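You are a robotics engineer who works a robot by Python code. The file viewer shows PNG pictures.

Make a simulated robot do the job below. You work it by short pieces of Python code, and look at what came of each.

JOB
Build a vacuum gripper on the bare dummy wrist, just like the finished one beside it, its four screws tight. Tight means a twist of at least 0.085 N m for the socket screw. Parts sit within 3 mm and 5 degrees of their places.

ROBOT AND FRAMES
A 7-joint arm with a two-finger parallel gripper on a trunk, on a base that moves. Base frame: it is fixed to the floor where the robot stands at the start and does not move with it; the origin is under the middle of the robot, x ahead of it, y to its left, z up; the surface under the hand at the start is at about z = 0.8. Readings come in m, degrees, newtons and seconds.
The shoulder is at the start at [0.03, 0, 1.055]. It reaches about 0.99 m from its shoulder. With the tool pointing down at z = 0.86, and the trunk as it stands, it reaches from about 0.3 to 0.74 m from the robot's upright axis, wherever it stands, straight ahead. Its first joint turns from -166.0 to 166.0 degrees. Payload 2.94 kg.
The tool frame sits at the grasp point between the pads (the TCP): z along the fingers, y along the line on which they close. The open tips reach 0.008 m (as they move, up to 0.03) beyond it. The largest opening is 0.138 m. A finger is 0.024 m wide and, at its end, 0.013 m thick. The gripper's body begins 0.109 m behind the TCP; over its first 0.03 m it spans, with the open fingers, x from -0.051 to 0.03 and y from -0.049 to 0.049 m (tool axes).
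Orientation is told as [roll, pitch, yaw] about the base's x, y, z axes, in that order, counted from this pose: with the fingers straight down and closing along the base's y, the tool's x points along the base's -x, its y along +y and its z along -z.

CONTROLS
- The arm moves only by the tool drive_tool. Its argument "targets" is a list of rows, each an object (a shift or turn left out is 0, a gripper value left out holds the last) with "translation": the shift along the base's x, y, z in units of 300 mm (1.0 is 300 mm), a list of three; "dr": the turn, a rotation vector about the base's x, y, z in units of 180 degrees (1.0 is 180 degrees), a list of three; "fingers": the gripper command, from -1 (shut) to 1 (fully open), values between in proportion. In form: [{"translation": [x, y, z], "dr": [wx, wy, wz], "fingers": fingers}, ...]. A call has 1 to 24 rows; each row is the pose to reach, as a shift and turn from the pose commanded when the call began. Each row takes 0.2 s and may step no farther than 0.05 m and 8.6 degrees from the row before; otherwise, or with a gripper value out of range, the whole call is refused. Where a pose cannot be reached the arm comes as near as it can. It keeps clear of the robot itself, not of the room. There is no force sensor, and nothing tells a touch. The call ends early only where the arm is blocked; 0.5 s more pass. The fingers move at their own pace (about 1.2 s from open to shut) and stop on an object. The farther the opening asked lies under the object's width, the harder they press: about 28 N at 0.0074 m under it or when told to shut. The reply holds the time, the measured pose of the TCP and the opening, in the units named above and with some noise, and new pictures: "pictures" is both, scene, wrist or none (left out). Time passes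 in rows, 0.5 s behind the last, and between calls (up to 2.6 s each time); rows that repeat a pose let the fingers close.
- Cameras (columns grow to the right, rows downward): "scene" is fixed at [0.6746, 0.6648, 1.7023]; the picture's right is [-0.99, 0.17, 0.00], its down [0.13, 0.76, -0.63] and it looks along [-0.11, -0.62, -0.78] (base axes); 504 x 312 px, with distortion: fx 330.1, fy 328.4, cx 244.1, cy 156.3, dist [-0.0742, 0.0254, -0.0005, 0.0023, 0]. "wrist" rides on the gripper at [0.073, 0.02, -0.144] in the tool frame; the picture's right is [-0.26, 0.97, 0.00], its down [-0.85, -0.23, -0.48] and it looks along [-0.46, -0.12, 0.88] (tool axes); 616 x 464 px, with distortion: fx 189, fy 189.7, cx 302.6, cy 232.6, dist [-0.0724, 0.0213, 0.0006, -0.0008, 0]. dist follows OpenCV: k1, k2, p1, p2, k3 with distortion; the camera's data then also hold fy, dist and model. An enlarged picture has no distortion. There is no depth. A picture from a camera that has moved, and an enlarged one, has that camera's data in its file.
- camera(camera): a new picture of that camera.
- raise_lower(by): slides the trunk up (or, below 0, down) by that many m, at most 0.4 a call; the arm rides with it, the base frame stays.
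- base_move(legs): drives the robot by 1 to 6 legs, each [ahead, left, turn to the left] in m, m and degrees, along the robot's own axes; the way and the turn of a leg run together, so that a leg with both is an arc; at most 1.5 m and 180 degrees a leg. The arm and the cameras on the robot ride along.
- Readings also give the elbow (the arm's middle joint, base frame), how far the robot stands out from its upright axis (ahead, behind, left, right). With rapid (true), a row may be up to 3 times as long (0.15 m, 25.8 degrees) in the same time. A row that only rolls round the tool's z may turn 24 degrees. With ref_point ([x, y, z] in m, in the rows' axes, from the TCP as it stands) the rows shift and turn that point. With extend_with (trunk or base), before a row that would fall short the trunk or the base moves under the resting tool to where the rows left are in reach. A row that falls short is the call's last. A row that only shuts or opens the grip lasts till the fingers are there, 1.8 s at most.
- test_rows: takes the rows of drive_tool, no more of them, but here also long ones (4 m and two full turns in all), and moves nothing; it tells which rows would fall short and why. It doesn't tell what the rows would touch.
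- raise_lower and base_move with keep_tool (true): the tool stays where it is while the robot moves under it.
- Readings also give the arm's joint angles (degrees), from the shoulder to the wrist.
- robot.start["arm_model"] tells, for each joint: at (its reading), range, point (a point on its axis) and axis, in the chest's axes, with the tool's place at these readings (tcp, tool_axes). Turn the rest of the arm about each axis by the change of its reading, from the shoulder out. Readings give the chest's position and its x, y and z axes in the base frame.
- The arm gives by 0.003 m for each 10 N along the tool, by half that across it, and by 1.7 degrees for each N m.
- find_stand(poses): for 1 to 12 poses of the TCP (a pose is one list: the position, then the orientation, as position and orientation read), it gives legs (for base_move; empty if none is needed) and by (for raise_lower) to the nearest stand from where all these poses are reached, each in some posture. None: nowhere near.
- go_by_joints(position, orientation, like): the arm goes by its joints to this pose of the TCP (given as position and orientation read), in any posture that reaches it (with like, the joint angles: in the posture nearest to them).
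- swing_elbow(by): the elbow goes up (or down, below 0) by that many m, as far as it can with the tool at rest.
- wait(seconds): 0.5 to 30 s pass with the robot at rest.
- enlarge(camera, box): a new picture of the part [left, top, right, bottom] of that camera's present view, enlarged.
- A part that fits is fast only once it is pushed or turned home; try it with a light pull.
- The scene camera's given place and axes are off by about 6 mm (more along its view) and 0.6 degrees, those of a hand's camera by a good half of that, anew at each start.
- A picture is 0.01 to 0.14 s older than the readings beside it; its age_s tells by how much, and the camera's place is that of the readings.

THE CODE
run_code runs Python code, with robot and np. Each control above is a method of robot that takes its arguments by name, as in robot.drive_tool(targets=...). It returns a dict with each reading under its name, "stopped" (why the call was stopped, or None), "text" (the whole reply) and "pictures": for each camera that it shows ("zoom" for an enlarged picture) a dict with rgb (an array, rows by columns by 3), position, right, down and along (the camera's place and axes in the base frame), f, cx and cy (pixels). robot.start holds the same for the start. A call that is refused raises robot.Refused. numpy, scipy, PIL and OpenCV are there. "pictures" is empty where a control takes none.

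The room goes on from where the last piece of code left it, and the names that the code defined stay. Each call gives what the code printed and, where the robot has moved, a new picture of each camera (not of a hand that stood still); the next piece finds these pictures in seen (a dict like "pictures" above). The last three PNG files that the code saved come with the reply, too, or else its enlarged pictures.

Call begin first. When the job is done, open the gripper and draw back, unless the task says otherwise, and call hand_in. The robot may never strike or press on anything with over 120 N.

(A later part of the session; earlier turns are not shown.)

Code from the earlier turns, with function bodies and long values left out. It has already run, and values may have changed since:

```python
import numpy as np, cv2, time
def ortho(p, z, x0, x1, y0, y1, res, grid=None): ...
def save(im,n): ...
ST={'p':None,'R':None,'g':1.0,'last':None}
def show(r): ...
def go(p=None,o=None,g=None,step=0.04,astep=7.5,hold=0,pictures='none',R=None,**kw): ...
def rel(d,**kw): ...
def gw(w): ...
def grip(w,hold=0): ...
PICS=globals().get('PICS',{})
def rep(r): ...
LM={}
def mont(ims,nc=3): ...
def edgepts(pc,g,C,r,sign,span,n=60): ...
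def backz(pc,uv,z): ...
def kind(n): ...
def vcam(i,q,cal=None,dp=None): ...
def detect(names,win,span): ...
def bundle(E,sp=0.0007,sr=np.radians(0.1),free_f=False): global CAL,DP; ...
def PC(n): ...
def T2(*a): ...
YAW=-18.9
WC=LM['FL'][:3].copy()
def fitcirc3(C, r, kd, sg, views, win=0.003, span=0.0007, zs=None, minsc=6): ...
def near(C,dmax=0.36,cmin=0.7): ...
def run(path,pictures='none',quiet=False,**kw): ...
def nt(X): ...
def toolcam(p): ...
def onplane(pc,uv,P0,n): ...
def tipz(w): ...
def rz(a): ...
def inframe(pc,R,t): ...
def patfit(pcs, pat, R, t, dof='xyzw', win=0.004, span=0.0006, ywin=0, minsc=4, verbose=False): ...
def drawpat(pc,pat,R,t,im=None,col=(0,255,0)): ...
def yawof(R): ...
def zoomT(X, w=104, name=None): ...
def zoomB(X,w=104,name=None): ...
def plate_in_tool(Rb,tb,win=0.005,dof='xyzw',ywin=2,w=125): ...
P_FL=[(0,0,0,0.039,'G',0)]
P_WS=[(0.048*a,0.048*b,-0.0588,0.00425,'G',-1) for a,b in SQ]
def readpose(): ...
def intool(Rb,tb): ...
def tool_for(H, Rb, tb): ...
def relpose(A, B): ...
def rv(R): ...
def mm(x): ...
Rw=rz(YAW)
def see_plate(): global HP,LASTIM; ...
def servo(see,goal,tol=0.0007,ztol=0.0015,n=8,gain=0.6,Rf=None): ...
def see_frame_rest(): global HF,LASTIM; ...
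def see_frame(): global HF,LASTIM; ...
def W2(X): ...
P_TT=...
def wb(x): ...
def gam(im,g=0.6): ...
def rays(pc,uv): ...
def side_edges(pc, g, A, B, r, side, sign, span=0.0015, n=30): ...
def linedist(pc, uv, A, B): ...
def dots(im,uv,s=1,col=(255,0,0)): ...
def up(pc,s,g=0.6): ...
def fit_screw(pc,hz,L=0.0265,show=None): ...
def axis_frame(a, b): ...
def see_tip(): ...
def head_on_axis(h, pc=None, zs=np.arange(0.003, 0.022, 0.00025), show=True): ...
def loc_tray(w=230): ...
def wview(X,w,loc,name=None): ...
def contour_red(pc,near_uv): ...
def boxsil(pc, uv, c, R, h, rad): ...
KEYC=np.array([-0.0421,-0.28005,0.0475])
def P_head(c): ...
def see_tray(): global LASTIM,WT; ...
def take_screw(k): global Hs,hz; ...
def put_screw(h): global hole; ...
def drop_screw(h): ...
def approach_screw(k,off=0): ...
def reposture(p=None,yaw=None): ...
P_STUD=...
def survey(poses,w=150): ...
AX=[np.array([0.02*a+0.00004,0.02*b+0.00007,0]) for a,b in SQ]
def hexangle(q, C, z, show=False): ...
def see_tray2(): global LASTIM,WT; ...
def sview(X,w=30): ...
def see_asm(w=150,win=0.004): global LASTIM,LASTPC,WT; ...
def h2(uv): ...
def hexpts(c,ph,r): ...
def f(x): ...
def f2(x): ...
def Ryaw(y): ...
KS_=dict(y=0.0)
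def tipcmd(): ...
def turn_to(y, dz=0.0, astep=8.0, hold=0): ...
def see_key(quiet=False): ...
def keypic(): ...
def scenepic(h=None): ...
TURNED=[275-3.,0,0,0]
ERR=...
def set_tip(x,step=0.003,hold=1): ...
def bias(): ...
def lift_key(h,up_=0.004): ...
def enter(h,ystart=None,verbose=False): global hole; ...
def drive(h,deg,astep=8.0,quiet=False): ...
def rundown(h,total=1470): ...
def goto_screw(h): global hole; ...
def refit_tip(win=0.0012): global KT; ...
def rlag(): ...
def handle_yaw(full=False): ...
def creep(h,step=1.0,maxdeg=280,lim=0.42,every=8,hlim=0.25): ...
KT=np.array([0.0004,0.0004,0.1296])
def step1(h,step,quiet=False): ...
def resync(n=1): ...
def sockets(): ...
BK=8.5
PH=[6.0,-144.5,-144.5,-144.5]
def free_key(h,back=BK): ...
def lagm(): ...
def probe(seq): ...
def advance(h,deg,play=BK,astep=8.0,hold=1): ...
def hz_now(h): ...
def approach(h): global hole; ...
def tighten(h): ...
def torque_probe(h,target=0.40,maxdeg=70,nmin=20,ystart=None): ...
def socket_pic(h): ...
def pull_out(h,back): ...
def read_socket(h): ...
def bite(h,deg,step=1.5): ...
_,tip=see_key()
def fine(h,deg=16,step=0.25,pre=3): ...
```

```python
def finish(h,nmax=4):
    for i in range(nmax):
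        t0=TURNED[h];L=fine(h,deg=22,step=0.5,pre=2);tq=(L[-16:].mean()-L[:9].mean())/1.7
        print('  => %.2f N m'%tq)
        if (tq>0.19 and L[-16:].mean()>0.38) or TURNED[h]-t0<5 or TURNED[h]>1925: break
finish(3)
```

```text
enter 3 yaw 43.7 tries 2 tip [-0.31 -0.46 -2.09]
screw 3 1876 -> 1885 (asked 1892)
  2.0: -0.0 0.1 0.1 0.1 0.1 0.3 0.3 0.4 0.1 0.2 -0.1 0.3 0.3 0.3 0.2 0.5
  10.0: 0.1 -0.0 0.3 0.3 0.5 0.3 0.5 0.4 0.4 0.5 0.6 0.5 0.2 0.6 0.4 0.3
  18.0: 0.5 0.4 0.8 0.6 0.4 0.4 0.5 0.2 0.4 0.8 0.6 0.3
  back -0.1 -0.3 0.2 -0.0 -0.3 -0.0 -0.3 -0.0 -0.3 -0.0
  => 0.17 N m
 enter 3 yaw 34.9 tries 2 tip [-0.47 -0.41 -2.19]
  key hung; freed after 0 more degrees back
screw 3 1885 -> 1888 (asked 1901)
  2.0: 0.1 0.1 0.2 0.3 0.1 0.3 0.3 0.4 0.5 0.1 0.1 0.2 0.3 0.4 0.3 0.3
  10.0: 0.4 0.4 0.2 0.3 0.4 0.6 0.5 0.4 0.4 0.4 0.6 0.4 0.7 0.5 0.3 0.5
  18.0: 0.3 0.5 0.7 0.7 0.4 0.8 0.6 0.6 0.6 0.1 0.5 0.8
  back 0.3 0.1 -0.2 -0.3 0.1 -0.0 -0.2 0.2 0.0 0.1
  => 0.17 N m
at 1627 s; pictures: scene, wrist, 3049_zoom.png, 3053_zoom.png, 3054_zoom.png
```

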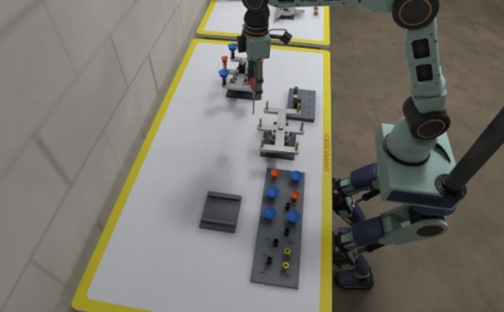

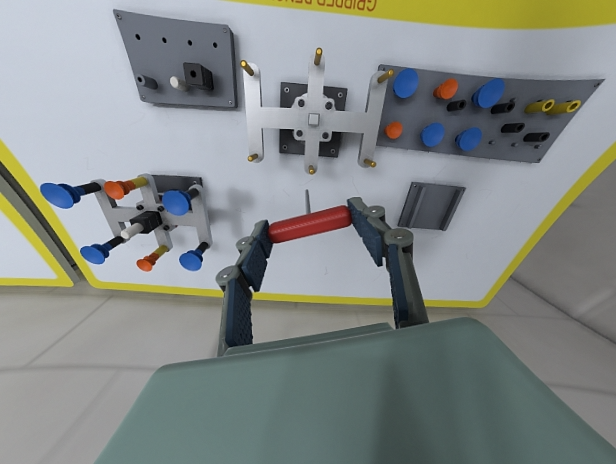

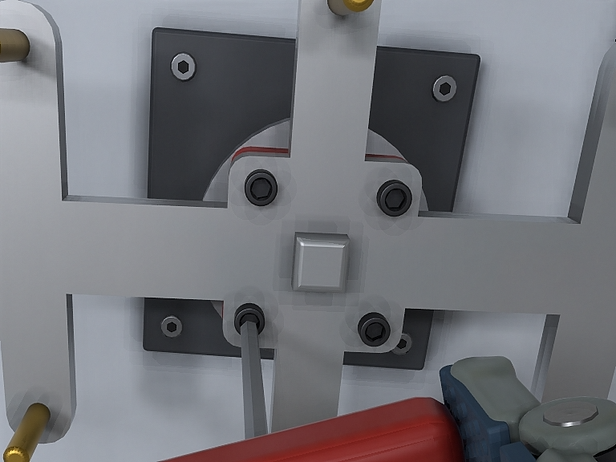

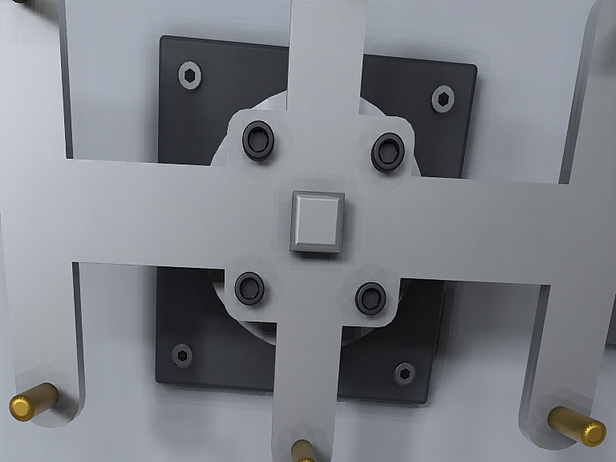

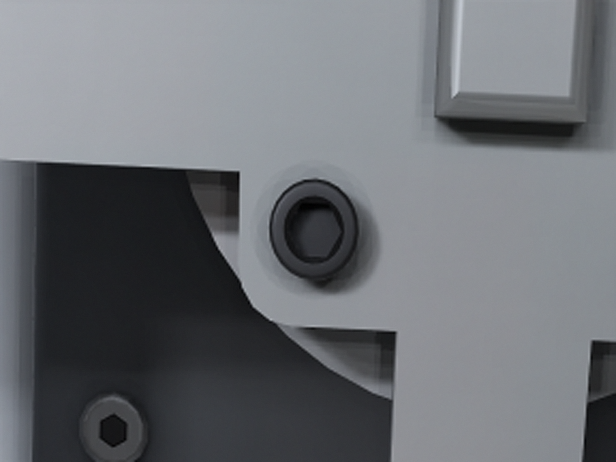

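```python
PH[0]=54.0;TURNED[0]=1866.
finish(1,3);finish(0,3);print(np.round(TURNED))
```

```text
enter 1 yaw 33.8 tries 1 tip [-0.38  0.01 -2.2 ]
screw 1 1886 -> 1893 (asked 1902)
  2.0: 0.2 0.2 0.2 0.3 0.4 -0.0 0.1 0.1 0.2 0.2 0.3 -0.1 0.4 0.2 0.3 0.6
  10.0: 0.2 0.5 0.7 0.7 0.6 0.3 0.7 0.4 0.7 0.6 0.4 0.2 0.3 0.5 0.3 0.3
  18.0: 0.7 0.5 0.6 0.5 0.3 0.6 0.3 0.6 0.4 0.8 0.5 0.5
  back 0.1 -0.0 0.1 -0.0 -0.2 -0.1 0.0 0.1 -0.1 -0.2
  => 0.17 N m
 enter 1 yaw 26.9 tries 2 tip [-0.34 -0.07 -2.33]
screw 1 1893 -> 1900 (asked 1909)
  2.0: 0.1 0.1 0.1 0.1 0.2 0.1 0.3 0.3 0.3 0.5 0.2 0.1 0.2 0.2 0.4 0.3
  10.0: 0.2 0.4 0.5 0.7 0.6 0.2 0.3 0.4 0.4 0.2 0.6 0.5 0.2 0.4 0.6 0.4
  18.0: 0.6 0.5 0.3 0.5 0.3 0.5 0.2 0.6 0.5 0.4 0.6 0.6
  back 0.2 -0.1 0.2 -0.1 0.1 0.1 -0.0 -0.1 -0.2 -0.1
  => 0.16 N m
OFF [-0.0005  0.0072 -0.0013]
 enter 1 yaw 19.8 tries 3 tip [-0.2  -0.11 -2.42]
screw 1 1900 -> 1905 (asked 1916)
  2.0: 0.4 0.1 -0.0 0.2 0.1 0.1 0.1 -0.0 0.1 0.2 0.2 0.2 0.3 0.3 0.4 0.4
  10.0: 0.4 0.5 0.3 0.5 0.5 0.5 0.5 0.3 0.6 0.4 0.6 0.4 0.6 0.6 0.7 0.5
  18.0: 0.3 0.4 0.8 0.6 0.3 0.6 0.2 0.5 0.7 0.3 0.5 0.2
  back 0.1 -0.1 0.0 -0.0 -0.2 0.2 0.1 -0.0 -0.2 -0.2
  => 0.21 N m
 enter 0 yaw 54.0 tries 7 tip [-0.19 -0.26 -2.28]
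OFF [-0.0012  0.007  -0.0001]
OFF [-0.0019  0.007   0.0001]
OFF [-0.0019  0.0075  0.0001]
screw 0 1866 -> 1875 (asked 1882)
  2.0: 0.3 0.2 0.2 0.3 0.4 0.3 0.3 -0.1 -0.0 -0.0 -0.1 -0.1 0.2 0.1 -0.1 -0.1
  10.0: -0.1 -0.0 -0.0 -0.0 0.2 0.3 0.1 0.4 0.4 0.6 0.5 0.3 0.4 0.5 0.4 0.7
  18.0: 0.4 0.2 0.4 0.2 0.7 0.0 0.4 0.7 0.5 0.6 0.5 0.1
  back -0.2 -0.1 0.2 0.0 -0.2 0.1 -0.1 0.1 -0.1 -0.2
  => 0.12 N m
OFF [-0.0026  0.0094  0.0001]
OFF [-0.0008  0.0073 -0.002 ]
 enter 0 yaw 44.6 tries 1 tip [-0.46 -0.07 -2.35]
OFF [-0.0014  0.007   0.0008]
OFF [-0.0015  0.0072  0.0008]
OFF [-0.0006  0.007   0.0015]
OFF [-0.0007  0.0071  0.0015]
OFF [-0.0007  0.0072  0.0016]
OFF [-0.0009  0.0073  0.0015]
OFF [-0.0011  0.0069  0.0015]
OFF [-0.0008  0.0069  0.0015]
OFF [-0.001   0.0069  0.0015]
OFF [-0.001   0.0069  0.0015]
OFF [-0.0008  0.0068  0.0015]
OFF [-0.0008  0.0073  0.0015]
OFF [-0.001   0.0073  0.0015]
OFF [-0.0004  0.0072  0.0015]
OFF [-0.0004  0.007   0.0013]
OFF [-0.0004  0.0074 -0.002 ]
OFF [-0.0028  0.007  -0.0002]
screw 0 1875 -> 1884 (asked 1891)
  2.0: 0.0 0.1 0.1 0.0 -0.2 -0.1 -0.2 0.0 -0.1 0.0 0.0 -0.1 -0.1 0.0 0.0 0.0
  10.0: 0.1 0.1 0.0 0.3 0.6 0.5 0.5 0.2 0.4 0.2 0.4 0.3 0.3 0.2 0.7 0.4
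  18.0: 0.3 0.7 0.7 0.4 0.3 0.5 0.5 0.4 0.5 0.4 0.4 0.2
  back -0.0 -0.2 -0.1 0.1 -0.0 -0.1 -0.0 -0.2 0.1 -0.1
  => 0.28 N m
[1884. 1905. 1936. 1888.]
at 1806 s; pictures: scene, wrist, 3428_zoom.png, 3432_zoom.png, 3433_zoom.png
```

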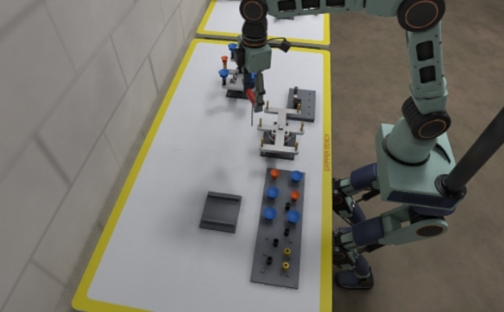

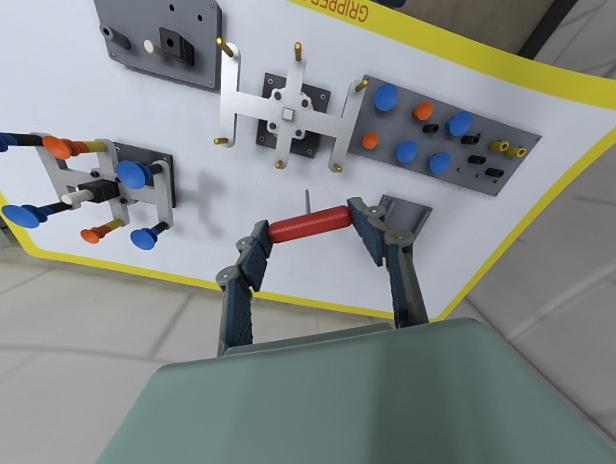

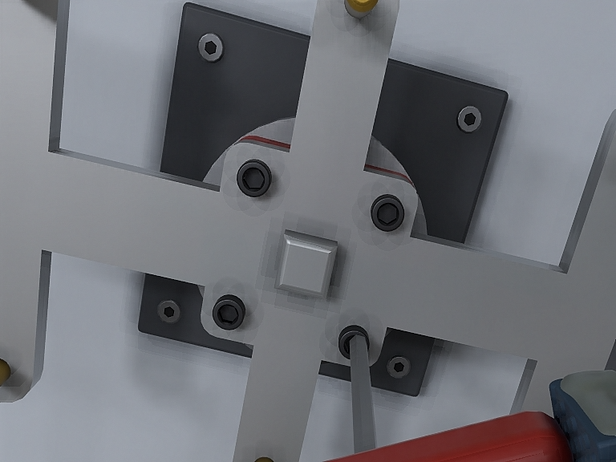

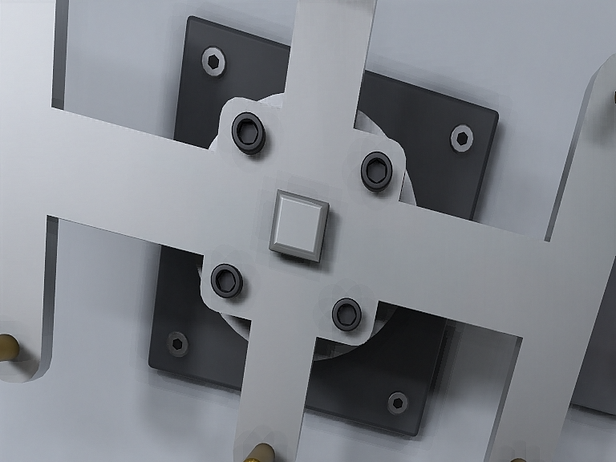

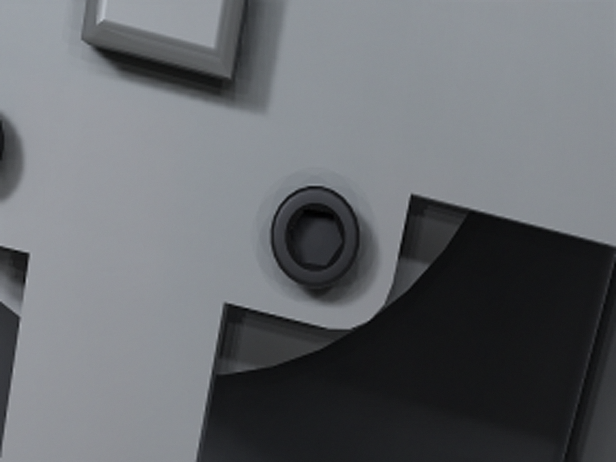

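```python
resync();refit_tip(0.0015)
T=tipcmd();set_tip([T[0],T[1],0.10],step=0.02);turn_to(-90,astep=7)
HOLD=np.array([-0.0420,-0.2800,-0.0202])
set_tip([-0.042,-0.15,0.10],step=0.03,hold=0);set_tip(HOLD+[0,0,0.10],step=0.03,hold=0);set_tip(HOLD+[0,0,0.012],step=0.02)
show(ST['last'])
def see_key_tray():
    see_tray2();R,t=WT;tip=R.T@(KT-t);print('   tip at holder',mm(tip-HOLD));return R.T,tip
print(servo(see_key_tray,HOLD+[0,0,0.004],tol=0.0005,ztol=0.0012,gain=0.45,n=12))
a=keypic();b=cv2.resize(gam(sview(HOLD,20)['rgb'],0.65),(746,462),interpolation=cv2.INTER_CUBIC)[:,65:681]
save(mont([a,b],2),'a')
```

```text
tip in hand [  0.75   0.15 129.6 ] -> [  0.35   0.15 129.6 ] 37.89374
pos [ 0.2889 -0.3345  0.9908] ori [0.1, -0.1, -109.1] open 0.0799 q [7.0, 25.2, -44.2, 95.3, 18.8, 67.1, 33.8] stop None
tcp in wrist frame [ -41.49 -282.13  121.78] -90.13 (362, 384, 0.059)
   tip at holder [ 0.88 -2.01 12.38]
tcp in wrist frame [ -43.93 -279.94  113.08] -90.11 (354, 377, 0.041)
   tip at holder [-1.55  0.18  3.68]
tcp in wrist frame [ -43.97 -280.14  113.1 ] -90.14 (359, 375, 0.04)
   tip at holder [-1.6  -0.02  3.7 ]
tcp in wrist frame [ -42.93 -279.92  112.88] -90.14 (356, 384, 0.041)
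   tip at holder [-0.55  0.21  3.48]
tcp in wrist frame [ -43.14 -278.94  113.87] -90.13 (360, 384, 0.059)
   tip at holder [-0.53  1.18  4.47]
tcp in wrist frame [ -43.04 -278.96  113.77] -90.14 (363, 384, 0.059)
   tip at holder [-0.67  1.16  4.37]
tcp in wrist frame [ -42.79 -278.79  113.04] -90.13 (352, 379, 0.041)
   tip at holder [-0.18  1.34  3.64]
tcp in wrist frame [ -42.41 -279.83  112.87] -90.14 (365, 376, 0.041)
   tip at holder [-0.04  0.29  3.47]
True
at 1820 s; pictures: scene, wrist, a.png
```

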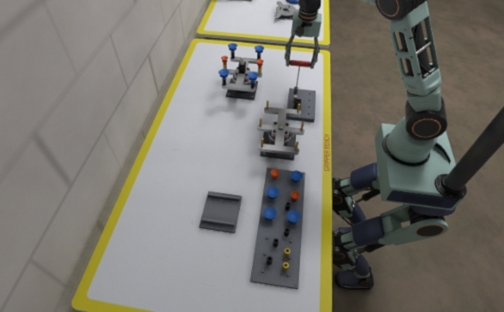

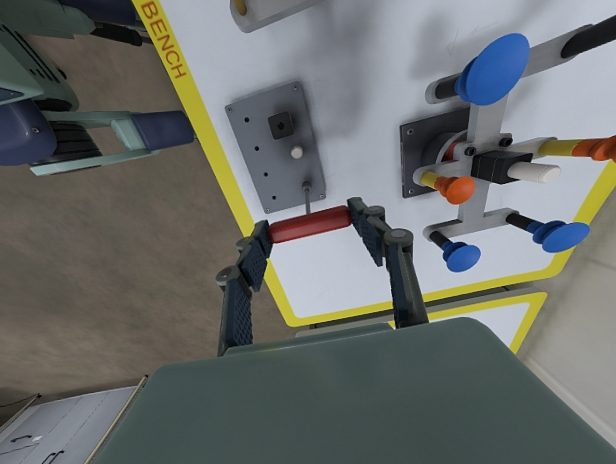

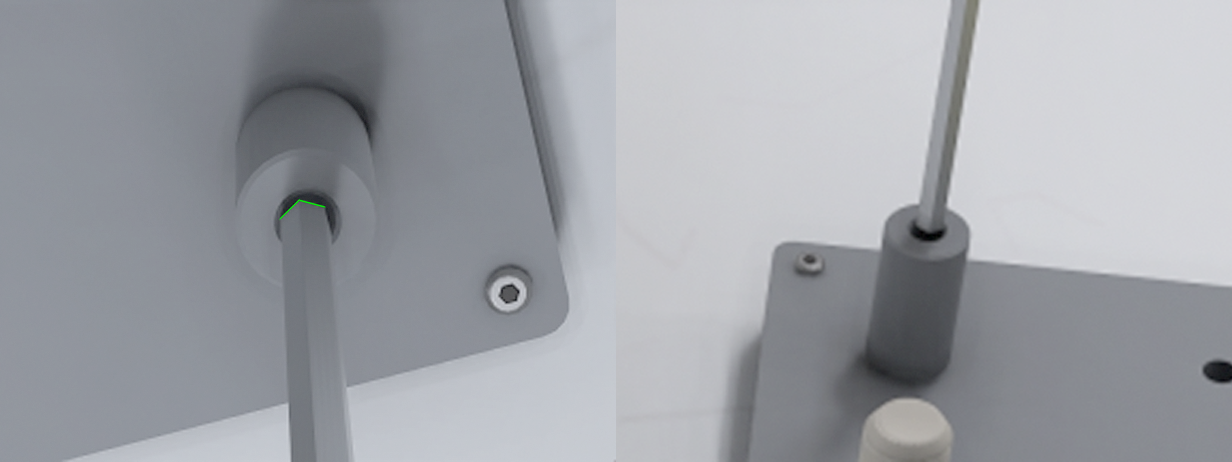

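```python
z=0.0035;ok=True
for dz in (0.007,0.012,0.015,0.014):
    r=rel([0,0,-dz],step=0.004,hold=1);_,tip=see_key_tray();z-=dz
    if (tip-HOLD)[2]-z>0.0025: ok=False;break
    e=(tip-HOLD)*[1,1,0]
    if np.linalg.norm(e)>0.001: rel(-0.5*(Rw@e))
print(ok)
if ok:
    r=grip(0.098,hold=2);r=rel([0,0,0.06],step=0.015,hold=1)
    l=intool(Rw,WC);save(gam(zoomT(l[0]@KEYC+l[1],150)['rgb'],0.8),'a')
```

```text
tcp in wrist frame [ -42.02 -280.25  105.73] -90.14 (364, 379, 0.041)
   tip at holder [ 0.36 -0.12 -3.67]
tcp in wrist frame [ -41.72 -278.77   94.77] -90.13 (360, 384, 0.041)
   tip at holder [  0.21   0.45 -14.63]
tcp in wrist frame [ -41.57 -279.59   78.85] -90.15 (330, 363, 0.041)
   tip at holder [  0.35   0.31 -30.55]
tcp in wrist frame [ -41.31 -279.66   65.49] -90.11 (274, 297, 0.04)
   tip at holder [  0.16   0.24 -43.91]
True
at 1826 s; pictures: scene, wrist, a.png
```

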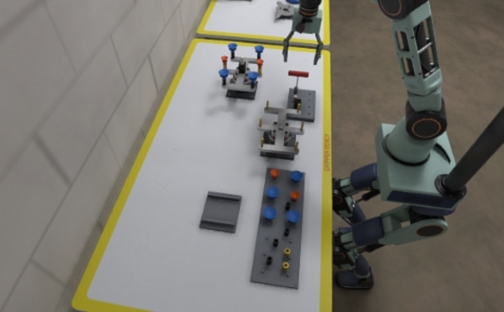

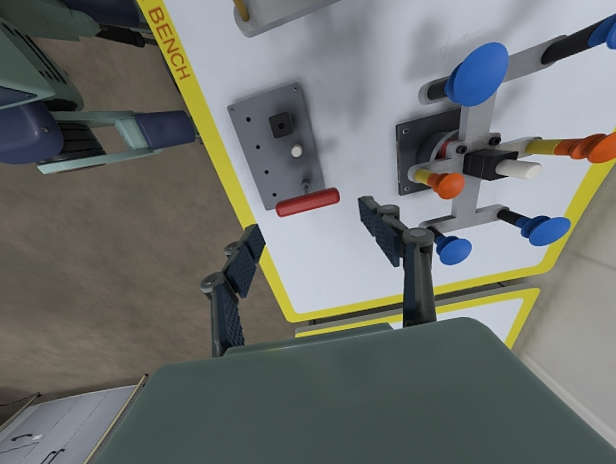

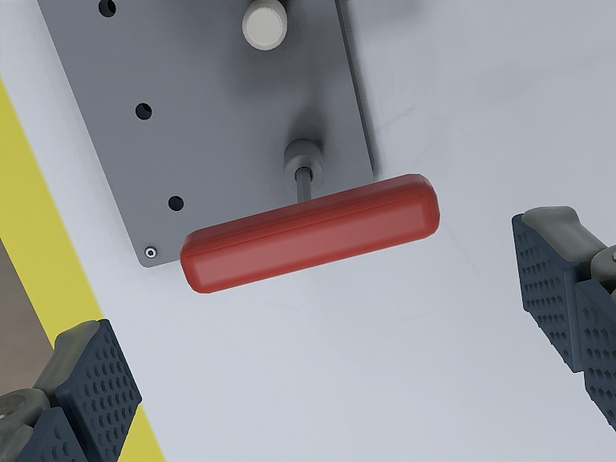

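```python
go([0.40,-0.12,1.16],[0,0,YAW]);reposture()
HZ=[0.028]*4
def survey(poses):
    out=[]
    for pp,yw in poses:
        go(wb(pp),[0,0,YAW+yw],g=gw(0.11),hold=1)
        R,t,info=see_asm(160);print(info,mm(-R.T@t-np.array(pp)))
        out.append([inframe(LASTPC,R,t)]+[inframe(toolcam(zoomT(R@np.array(c)+t,w)),R,t) for c,w in [([0,0,0.028],80),([0,0.09,0.05],150),([0,-0.09,0.05],150),([0.07,0,0.05],70),([-0.07,0,0.05],70)]])
    return out
SV=survey([([0,0,0.11],0),([0.0,0,0.11],90),([0,0,0.11],-90),([0.0775,-0.0146,0.11],0)])
V=sum(SV,[])
for h in range(4): print('head',h,fitcirc3(AX[h]+[0,0,0.028],0.00325,'G',1,[s[1] for s in SV],win=0.001,span=0.0004,minsc=2),fitcirc3(AX[h]+[0,0,0.0274],0.00487,'G',1,[s[1] for s in SV],win=0.001,span=0.0004,minsc=2))
for q in P_STUD: print(mm(q[:2]),fitcirc3(np.array([q[0],q[1],0.060]),0.002,'G',0,V,win=0.002,span=0.0005,minsc=3),fitcirc3(np.array([q[0],q[1],0.058]),0.0035,'Y',-1,V,win=0.002,span=0.0005,minsc=3))
save(mont([gam(s[1]['rgb']) for s in SV],2),'a')
save(ortho(SV[3][1],0.031,-0.03,0.03,-0.03,0.03,0.00007,0.002*4),'b')
```

```text
pos [ 0.4009 -0.1205  1.1598] ori [-0.2, 0.0, -19.0] open 0.0982 q [10.3, 3.9, -0.5, 88.1, 0.0, 87.9, -11.2] stop None
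(233, 305, 0.06) [ 1.28 -1.55 -0.28]
(268, 334, 0.04) [ 0.69 -0.16  1.16]
(252, 302, 0.057) [-0.25  0.34  0.55]
(275, 353, 0.079) [-0.38  0.45  0.45]
head 0 (array([20.11, 20.17, 27.97,  3.26]), 4, np.float64(0.039)) (array([20.05, 20.15, 27.37,  4.91]), 4, np.float64(0.055))
head 1 (array([-19.89,  20.18,  28.  ,   3.25]), 4, np.float64(0.032)) (array([-19.92,  20.17,  27.48,   4.86]), 4, np.float64(0.04))
head 2 (array([-19.91, -19.82,  27.89,   3.26]), 4, np.float64(0.031)) (array([-19.94, -19.84,  27.34,   4.86]), 4, np.float64(0.051))
head 3 (array([ 20.11, -19.84,  27.91,   3.27]), 4, np.float64(0.045)) (array([ 20.05, -19.82,  27.3 ,   4.9 ]), 4, np.float64(0.06))
[55. 90.] (array([53.23, 91.16, 60.15,  2.78]), 3, np.float64(0.071)) (array([53.23, 91.21, 58.56,  3.95]), 2, np.float64(0.025))
[-55.  90.] (array([-56.81,  89.02,  59.76,   2.19]), 3, np.float64(0.062)) (array([-56.78,  89.01,  58.34,   3.97]), 3, np.float64(0.069))
[-55. -90.] (array([-53.47, -91.27,  59.57,   2.33]), 3, np.float64(0.063)) (array([-53.27, -91.11,  58.31,   3.94]), 3, np.float64(0.044))
[ 55. -90.] (array([ 56.28, -89.13,  60.28,   2.67]), 4, np.float64(0.174)) (array([ 56.8 , -88.89,  58.66,   3.88]), 4, np.float64(0.053))
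[70.  0.] (array([71.  ,  0.69, 58.61,  2.81]), 6, np.float64(0.225)) (array([70.8 ,  1.57, 58.55,  3.32]), 6, np.float64(0.139))
[-70.   0.] (array([-70.39,  -1.68,  59.19,   2.43]), 7, np.float64(0.144)) (array([-69.95,  -1.26,  58.49,   3.96]), 7, np.float64(0.068))
at 1844 s; pictures: scene, wrist, a.png, b.png
```

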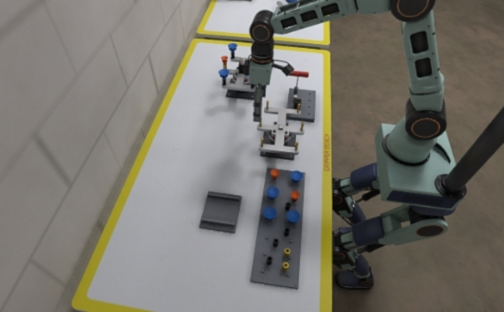

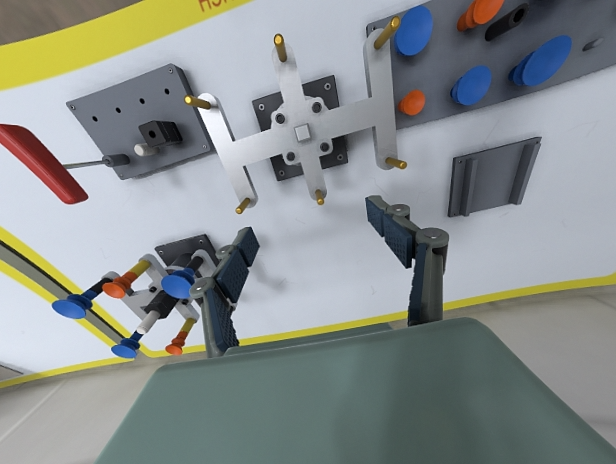

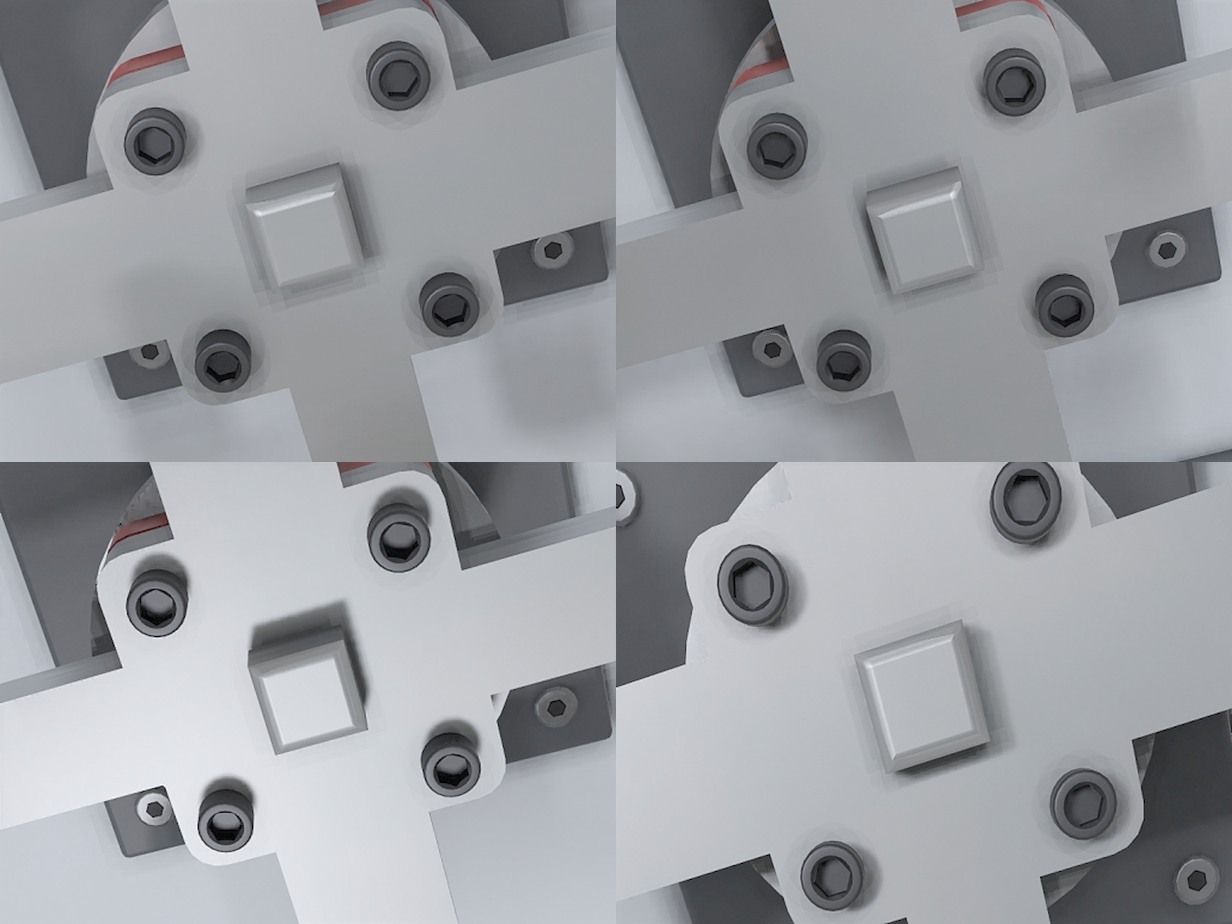

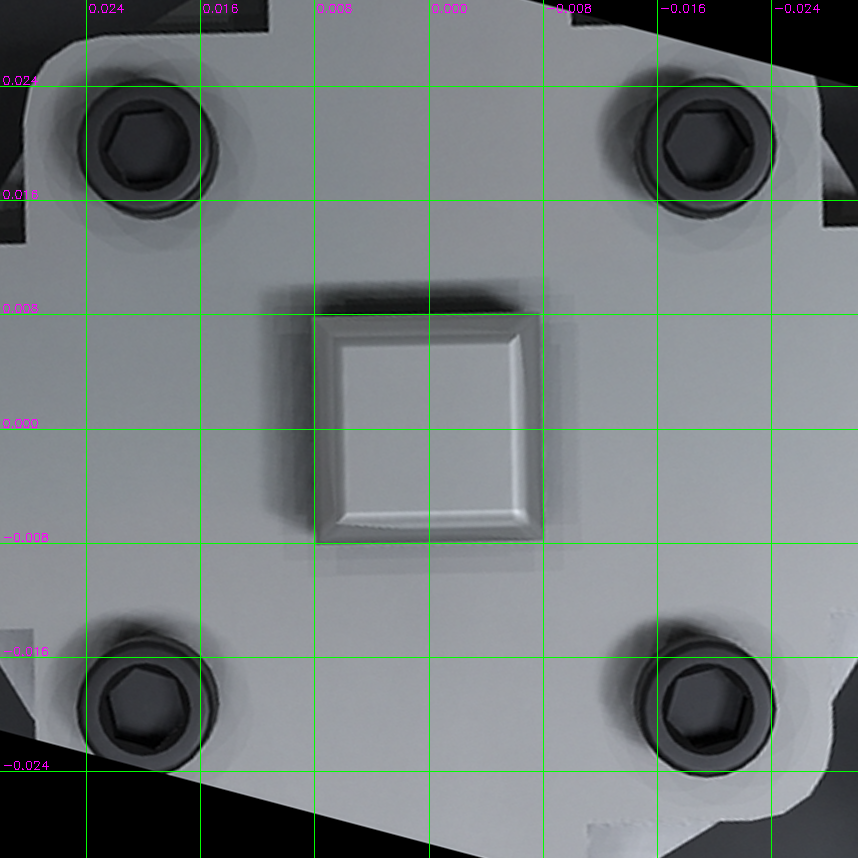

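```python
import inspect
a=robot.camera(camera='scene')['pictures']['scene']
b=robot.camera(camera='wrist')['pictures']['wrist']
save(cv2.resize(a['rgb'],None,fx=2.5,fy=2.5,interpolation=cv2.INTER_CUBIC),'a')
save(cv2.resize(b['rgb'],None,fx=2,fy=2,interpolation=cv2.INTER_CUBIC),'b')
print([k for k in PICS.keys()][:200])
print(LM)
print(P_TT,P_WS,P_FL,P_STUD)
```

```text
['model1', 'model1c', 'model2', 'model3', 'w1', 'w1c', 'w2', 'w2c', 'w3', 'w3c', 'w4', 'w4c', 'w5', 'w5c', 'w6', 'w6c', 'w7', 'w7c', 'w8', 'w8c', 'r1', 'r2', 'r3', 'r4', 'r5', 'r6', 'r7', 'r8', 'r9', 'r10', 't0', 't1', 't1s', 't1e', 't20', 't2', 't2s', 't2e', 'f10', 'f1', 'f1c', 'f20', 'f2', 'f2c', 'f30', 'f3', 'f3c', 'c10', 'c1', 'c20', 'c2', 'V0_0', 'V0_1', 'V0_2', 'V0_3', 'V0_4', 'V0_5', 'V1_0', 'V1_1', 'V1_2', 'V1_3', 'V1_4', 'V1_5', 'V2_0', 'V2_1', 'V2_2', 'V2_3', 'V2_4', 'V2_5', 'V3_0', 'V3_1', 'V3_2', 'V3_3', 'V3_4', 'V3_5', 'V4_0', 'V4_1', 'V4_2', 'V4_3', 'V4_4', 'V4_5', 'V5_0', 'V5_1', 'V5_2', 'V5_3', 'V5_4', 'V5_5', 'V6_0', 'V6_1', 'V6_2', 'V6_3', 'V6_4', 'V6_5', 'V7_0', 'V7_1', 'V7_2', 'V7_3', 'V7_4', 'V7_5', 'V8_0', 'V8_1', 'V8_2', 'V8_3', 'V8_4', 'V8_5', 'V9_0', 'V9_1', 'V9_2', 'V9_3', 'V9_4', 'V9_5', 'V10_0', 'V10_1', 'V10_2', 'V10_3', 'V10_4', 'V10_5', 'V11_0', 'V11_1', 'V11_2', 'V11_3', 'V11_4', 'V11_5', 'V12_0', 'V12_1', 'V12_2', 'V12_3', 'V12_4', 'V12_5', 'V13_0', 'V13_1', 'V13_2', 'V13_3', 'V13_4', 'V13_5', 'V14_0', 'V14_1', 'V14_2', 'V14_3', 'V14_4', 'V14_5', 'env1', 'sc', 'red1', 'W', 'g138', 'g100', 'g70', 'g56', 'g30', 'g15', 'g0', 'red2', 'fr_a', 'fr_b', 'fr_c', 's1a', 's1b', 'sh0', 'sh1', 'shs', 'sh2', 'keyside', 'k0', 'k1', 'k2', 'ktip', 'ktip2', 'kh']
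{'B1': array([0.4014, 0.0834, 0.8382, 0.02  ]), 'O1': array([0.4676, 0.0608, 0.8383, 0.014 ]), 'O2': array([0.4256, 0.1544, 0.8383, 0.014 ]), 'B2': array([0.4919, 0.1318, 0.8382, 0.02  ]), 'B3': array([0.45  , 0.2254, 0.8383, 0.02  ]), 'B4': array([0.5162, 0.2027, 0.8382, 0.02  ]), 'K1': array([0.4543, 0.1834, 0.8251, 0.0075]), 'K2': array([0.4777, 0.2654, 0.827 , 0.0075]), 'K3': array([0.5188, 0.293 , 0.827 , 0.0075]), 'Y1': array([0.4944, 0.3288, 0.827 , 0.0075]), 'K4': array([0.549 , 0.3426, 0.827 , 0.0075]), 'Y2': array([0.5095, 0.3686, 0.827 , 0.0075]), 'FL': array([ 0.419 , -0.0812,  0.8694,  0.039 ]), 'WH0': array([ 0.4444, -0.0688,  0.8695,  0.003 ]), 'WH1': array([ 0.4066, -0.0558,  0.8695,  0.003 ]), 'WH2': array([ 0.3936, -0.0936,  0.8695,  0.003 ]), 'WH3': array([ 0.4315, -0.1066,  0.8695,  0.003 ]), 'MO1': array([ 0.4293, -0.3912,  0.9506,  0.014 ]), 'MO2': array([ 0.562 , -0.4367,  0.9503,  0.014 ]), 'MB1': array([ 0.4144, -0.4814,  0.9505,  0.02  ]), 'MB2': array([ 0.4727, -0.3109,  0.9504,  0.02  ]), 'MB3': array([ 0.5769, -0.3465,  0.9503,  0.02  ]), 'MB4': array([ 0.5186, -0.5173,  0.9502,  0.0201]), 'FH0': array([0.6836, 0.1666, 0.8353, 0.0034]), 'FH1': array([0.6457, 0.1796, 0.8353, 0.0034]), 'FH2': array([0.6327, 0.1417, 0.8353, 0.0034]), 'FH3': array([0.6706, 0.1287, 0.8354, 0.0034]), 'WS0': array([ 0.4798, -0.0513,  0.8107,  0.0043]), 'WS1': array([ 0.389 , -0.0203,  0.8106,  0.0042]), 'WS2': array([ 0.3579, -0.1112,  0.8106,  0.0042]), 'WS3': array([ 0.4487, -0.1423,  0.8105,  0.0043])}
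[(-0.11805, -0.1471, -0.0487, 0.0022, 'G', -1), (-0.0221, -0.1471, -0.0487, 0.0022, 'G', -1), (-0.02205, -0.3032, -0.0487, 0.0022, 'G', -1), (-0.11803, -0.3032, -0.0487, 0.0022, 'G', -1)] [(0.048, 0.048, -0.0588, 0.00425, 'G', -1), (-0.048, 0.048, -0.0588, 0.00425, 'G', -1), (-0.048, -0.048, -0.0588, 0.00425, 'G', -1), (0.048, -0.048, -0.0588, 0.00425, 'G', -1)] [(0, 0, 0, 0.039, 'G', 0)] [(0.055, 0.09, 0.06, 0.0023, 'Y', 0), (-0.055, 0.09, 0.06, 0.0023, 'Y', 0), (-0.055, -0.09, 0.06, 0.0023, 'Y', 0), (0.055, -0.09, 0.06, 0.0023, 'Y', 0), (0.07, 0, 0.06, 0.0023, 'Y', 0), (-0.07, 0, 0.06, 0.0023, 'Y', 0)]
at 1844 s; pictures: a.png, b.png
```

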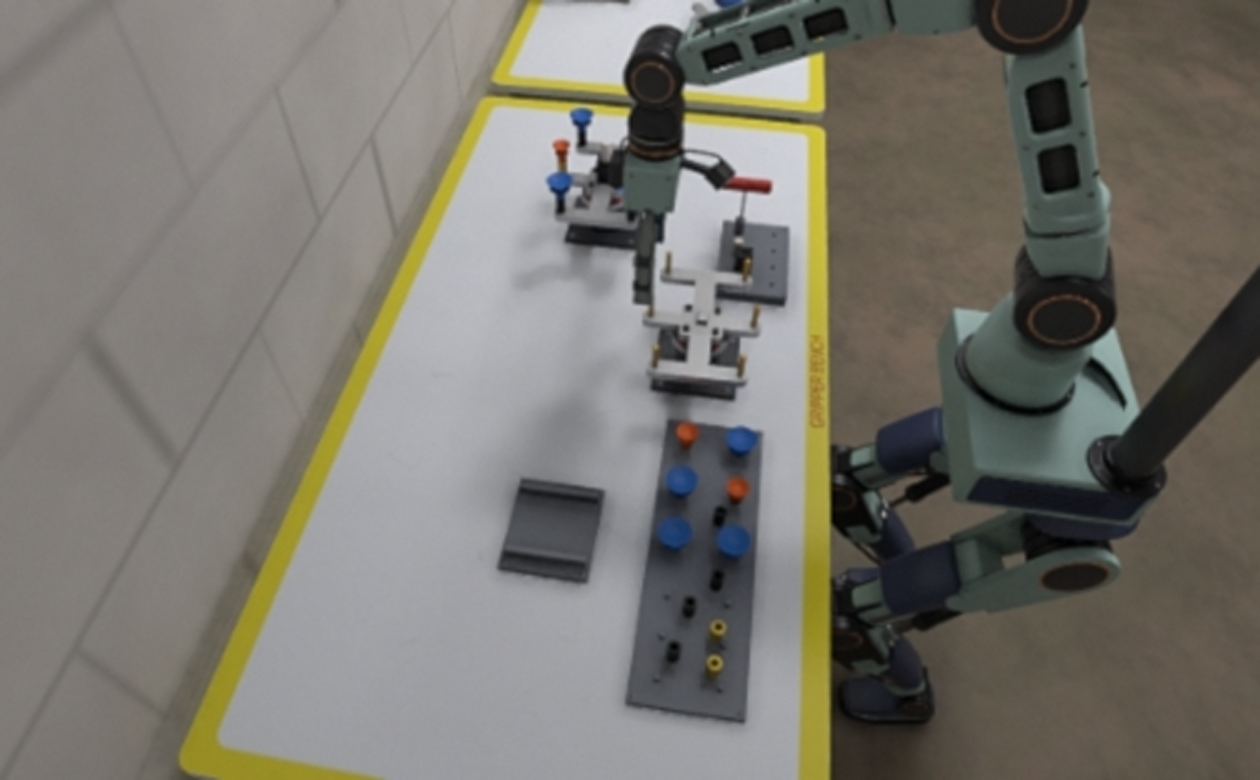

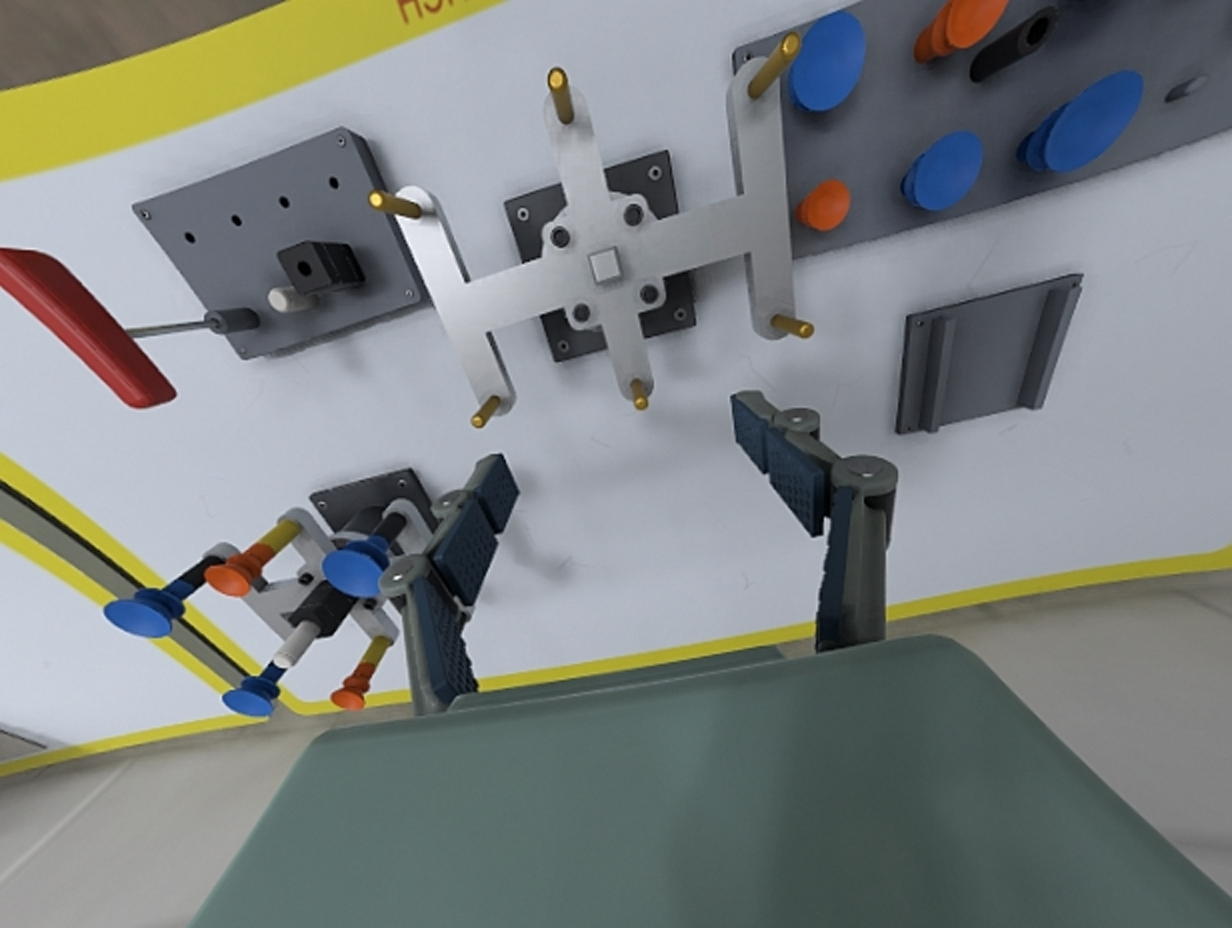

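```python
EJ=np.array([-0.0521,-0.188,-0.0098]);SI=np.array([-0.042,-0.2253,-0.0192])
p1=zoomB(wb(EJ+[0,-0.01,-0.015]),80)
p2=zoomB(np.array([0.4956,-0.414,0.92]),90)
s1=sview(EJ+[0,-0.01,-0.015],30)
s2=sview(Rw.T@(np.array([0.4956,-0.414,0.92])-WC),40)
print(type(p1),p1.keys(),p1['rgb'].shape, s1['rgb'].shape)
save(mont([gam(x['rgb'],0.55) for x in (p1,p2,s1,s2)],2),'a')
for n in ['model1c','model2','model3','t1e','t2e']:
    print(n,PICS[n].keys() if isinstance(PICS[n],dict) else type(PICS[n]))
```

```text
<class 'dict'> dict_keys(['position', 'right', 'down', 'along', 'f', 'cx', 'cy', 'age_s', 'rgb', 'tcp', 'ori', 'cam']) (462, 616, 3) (313, 504, 3)
model1c dict_keys(['position', 'right', 'down', 'along', 'f', 'cx', 'cy', 'age_s', 'rgb', 'tcp', 'ori', 'cam'])
model2 dict_keys(['position', 'right', 'down', 'along', 'f', 'cx', 'cy', 'age_s', 'rgb', 'tcp', 'ori', 'cam', 'chO', 'chB'])
model3 dict_keys(['position', 'right', 'down', 'along', 'f', 'cx', 'cy', 'age_s', 'rgb', 'tcp', 'ori', 'cam', 'chO', 'chB'])
t1e dict_keys(['position', 'right', 'down', 'along', 'f', 'cx', 'cy', 'age_s', 'rgb', 'tcp', 'ori', 'cam'])
t2e dict_keys(['position', 'right', 'down', 'along', 'f', 'cx', 'cy', 'age_s', 'rgb', 'tcp', 'ori', 'cam'])
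at 1844 s; pictures: a.png
```

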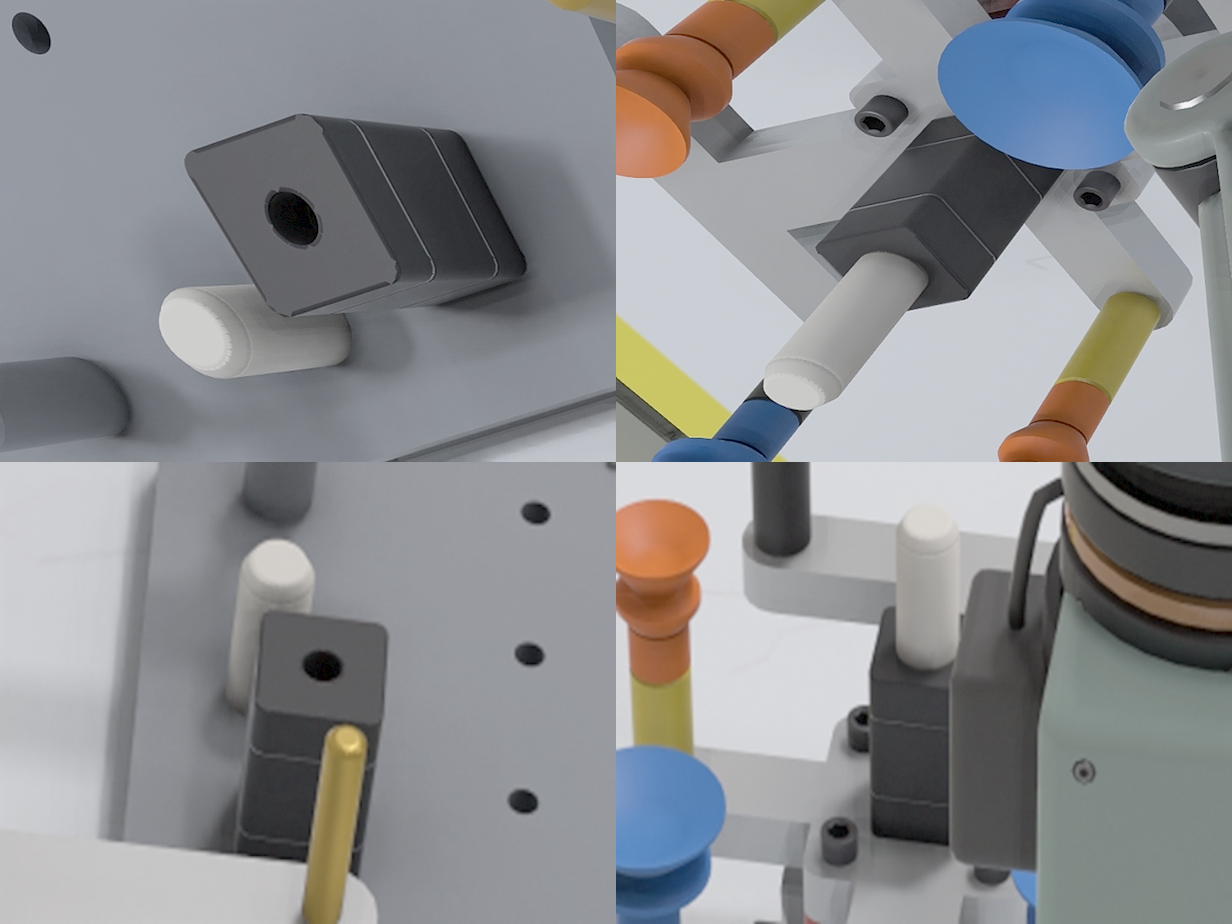

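```python
ns=['model1c','model2','model3','t1e','t2e','t1s']
for n in ns: print(n, np.round(Rw.T@(np.array(PICS[n]['position'])-WC)*1000))
save(mont([gam(PICS[n]['rgb'],0.55) for n in ns],3),'a')
print('pattern centre', mm(Rw.T@(np.array([0.4956,-0.414,0.92])-WC)))
```

```text
model1c [  71. -246.  313.]
model2 [  38. -108.  300.]
model3 [ -32. -262.  301.]
t1e [-102. -172.  243.]
t2e [-37. -74. 202.]
t1s [-102. -172.  243.]
pattern centre [ 180.25 -290.05   50.6 ]
at 1844 s; pictures: a.png
```

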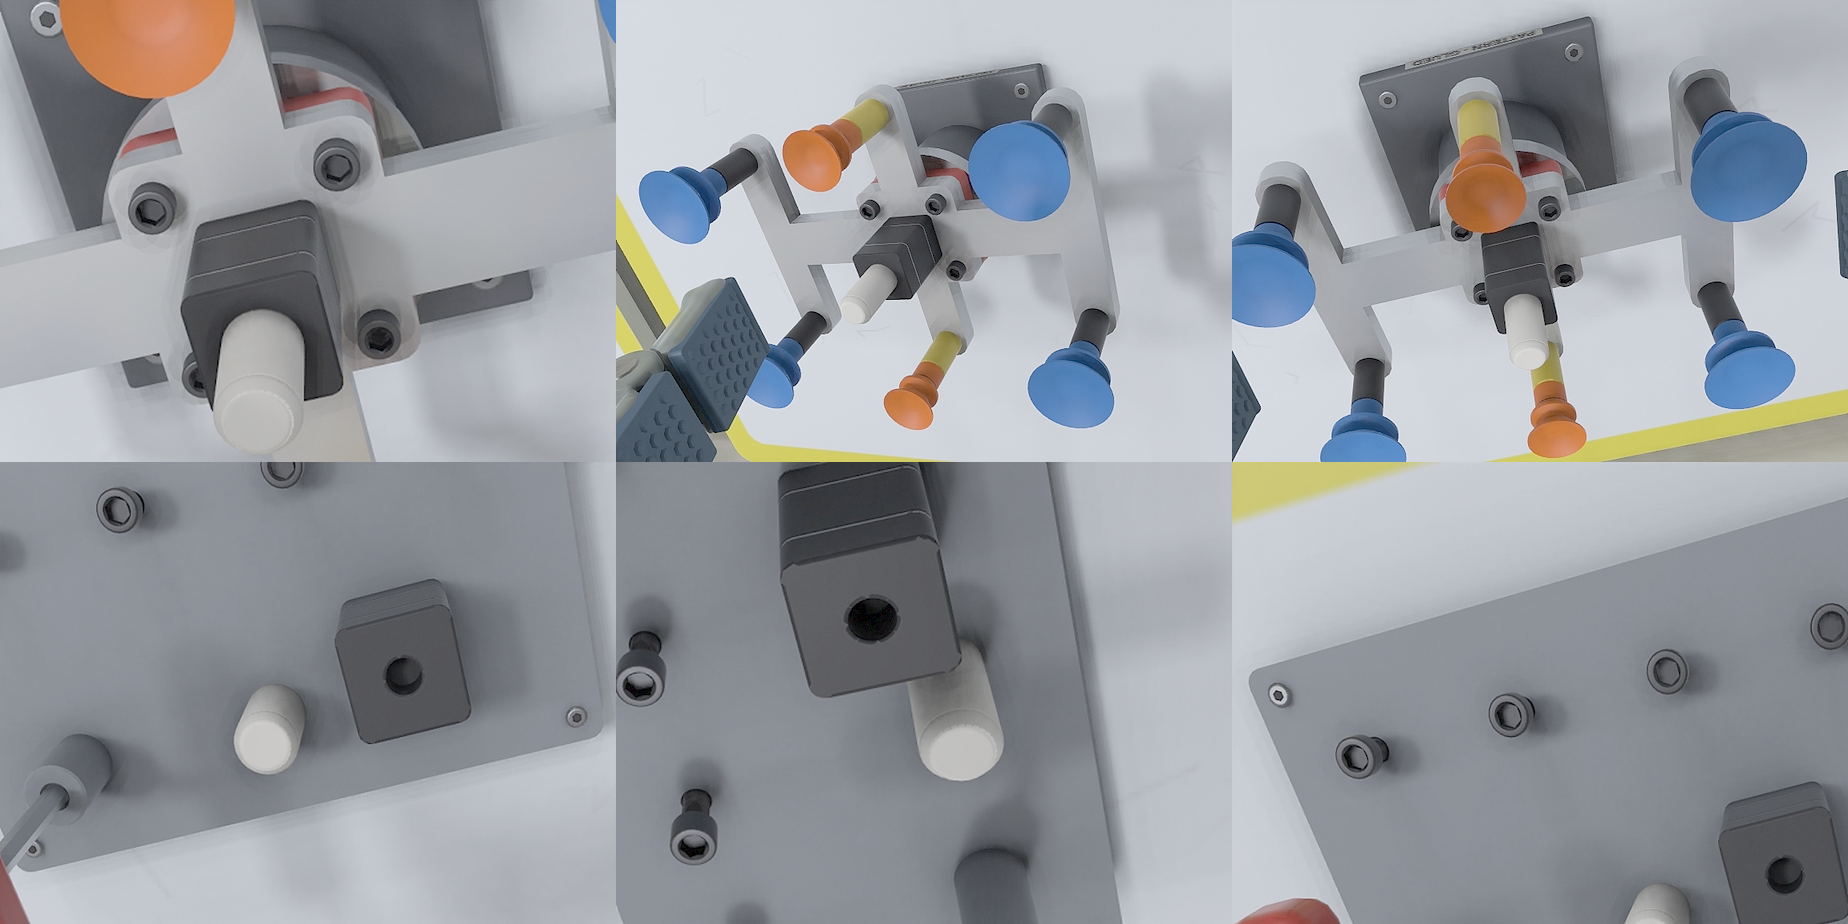

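```python
resync()
r=go(wb([-0.0521,-0.188,0.11]),[0,0,YAW-90],g=gw(0.048));show(r)
r=go(wb([-0.0521,-0.188,0.05]),hold=1);show(r)
Rr,tr=see_tray2()
im0=LASTIM
R,t=WT
p=zoomT(R@EJ+t,80);pc=inframe(toolcam(p),R,t)
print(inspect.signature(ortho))
o=ortho(pc,-0.0098,EJ[0]-0.025,EJ[0]+0.025,EJ[1]-0.025,EJ[1]+0.025,0.00008,0.005)
print(type(o),getattr(o,'shape',None))
save(mont([im0,gam(p['rgb'],0.55)],2),'a');save(gam(o,0.55),'b')
```

```text
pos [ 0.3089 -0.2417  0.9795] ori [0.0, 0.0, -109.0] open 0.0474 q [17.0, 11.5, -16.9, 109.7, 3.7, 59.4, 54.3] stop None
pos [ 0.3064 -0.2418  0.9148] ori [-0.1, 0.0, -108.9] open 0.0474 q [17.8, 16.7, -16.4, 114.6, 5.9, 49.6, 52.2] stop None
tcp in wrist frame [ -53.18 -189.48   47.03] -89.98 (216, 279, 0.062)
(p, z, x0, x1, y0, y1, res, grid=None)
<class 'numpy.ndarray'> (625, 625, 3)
at 1848 s; pictures: scene, wrist, a.png, b.png
```

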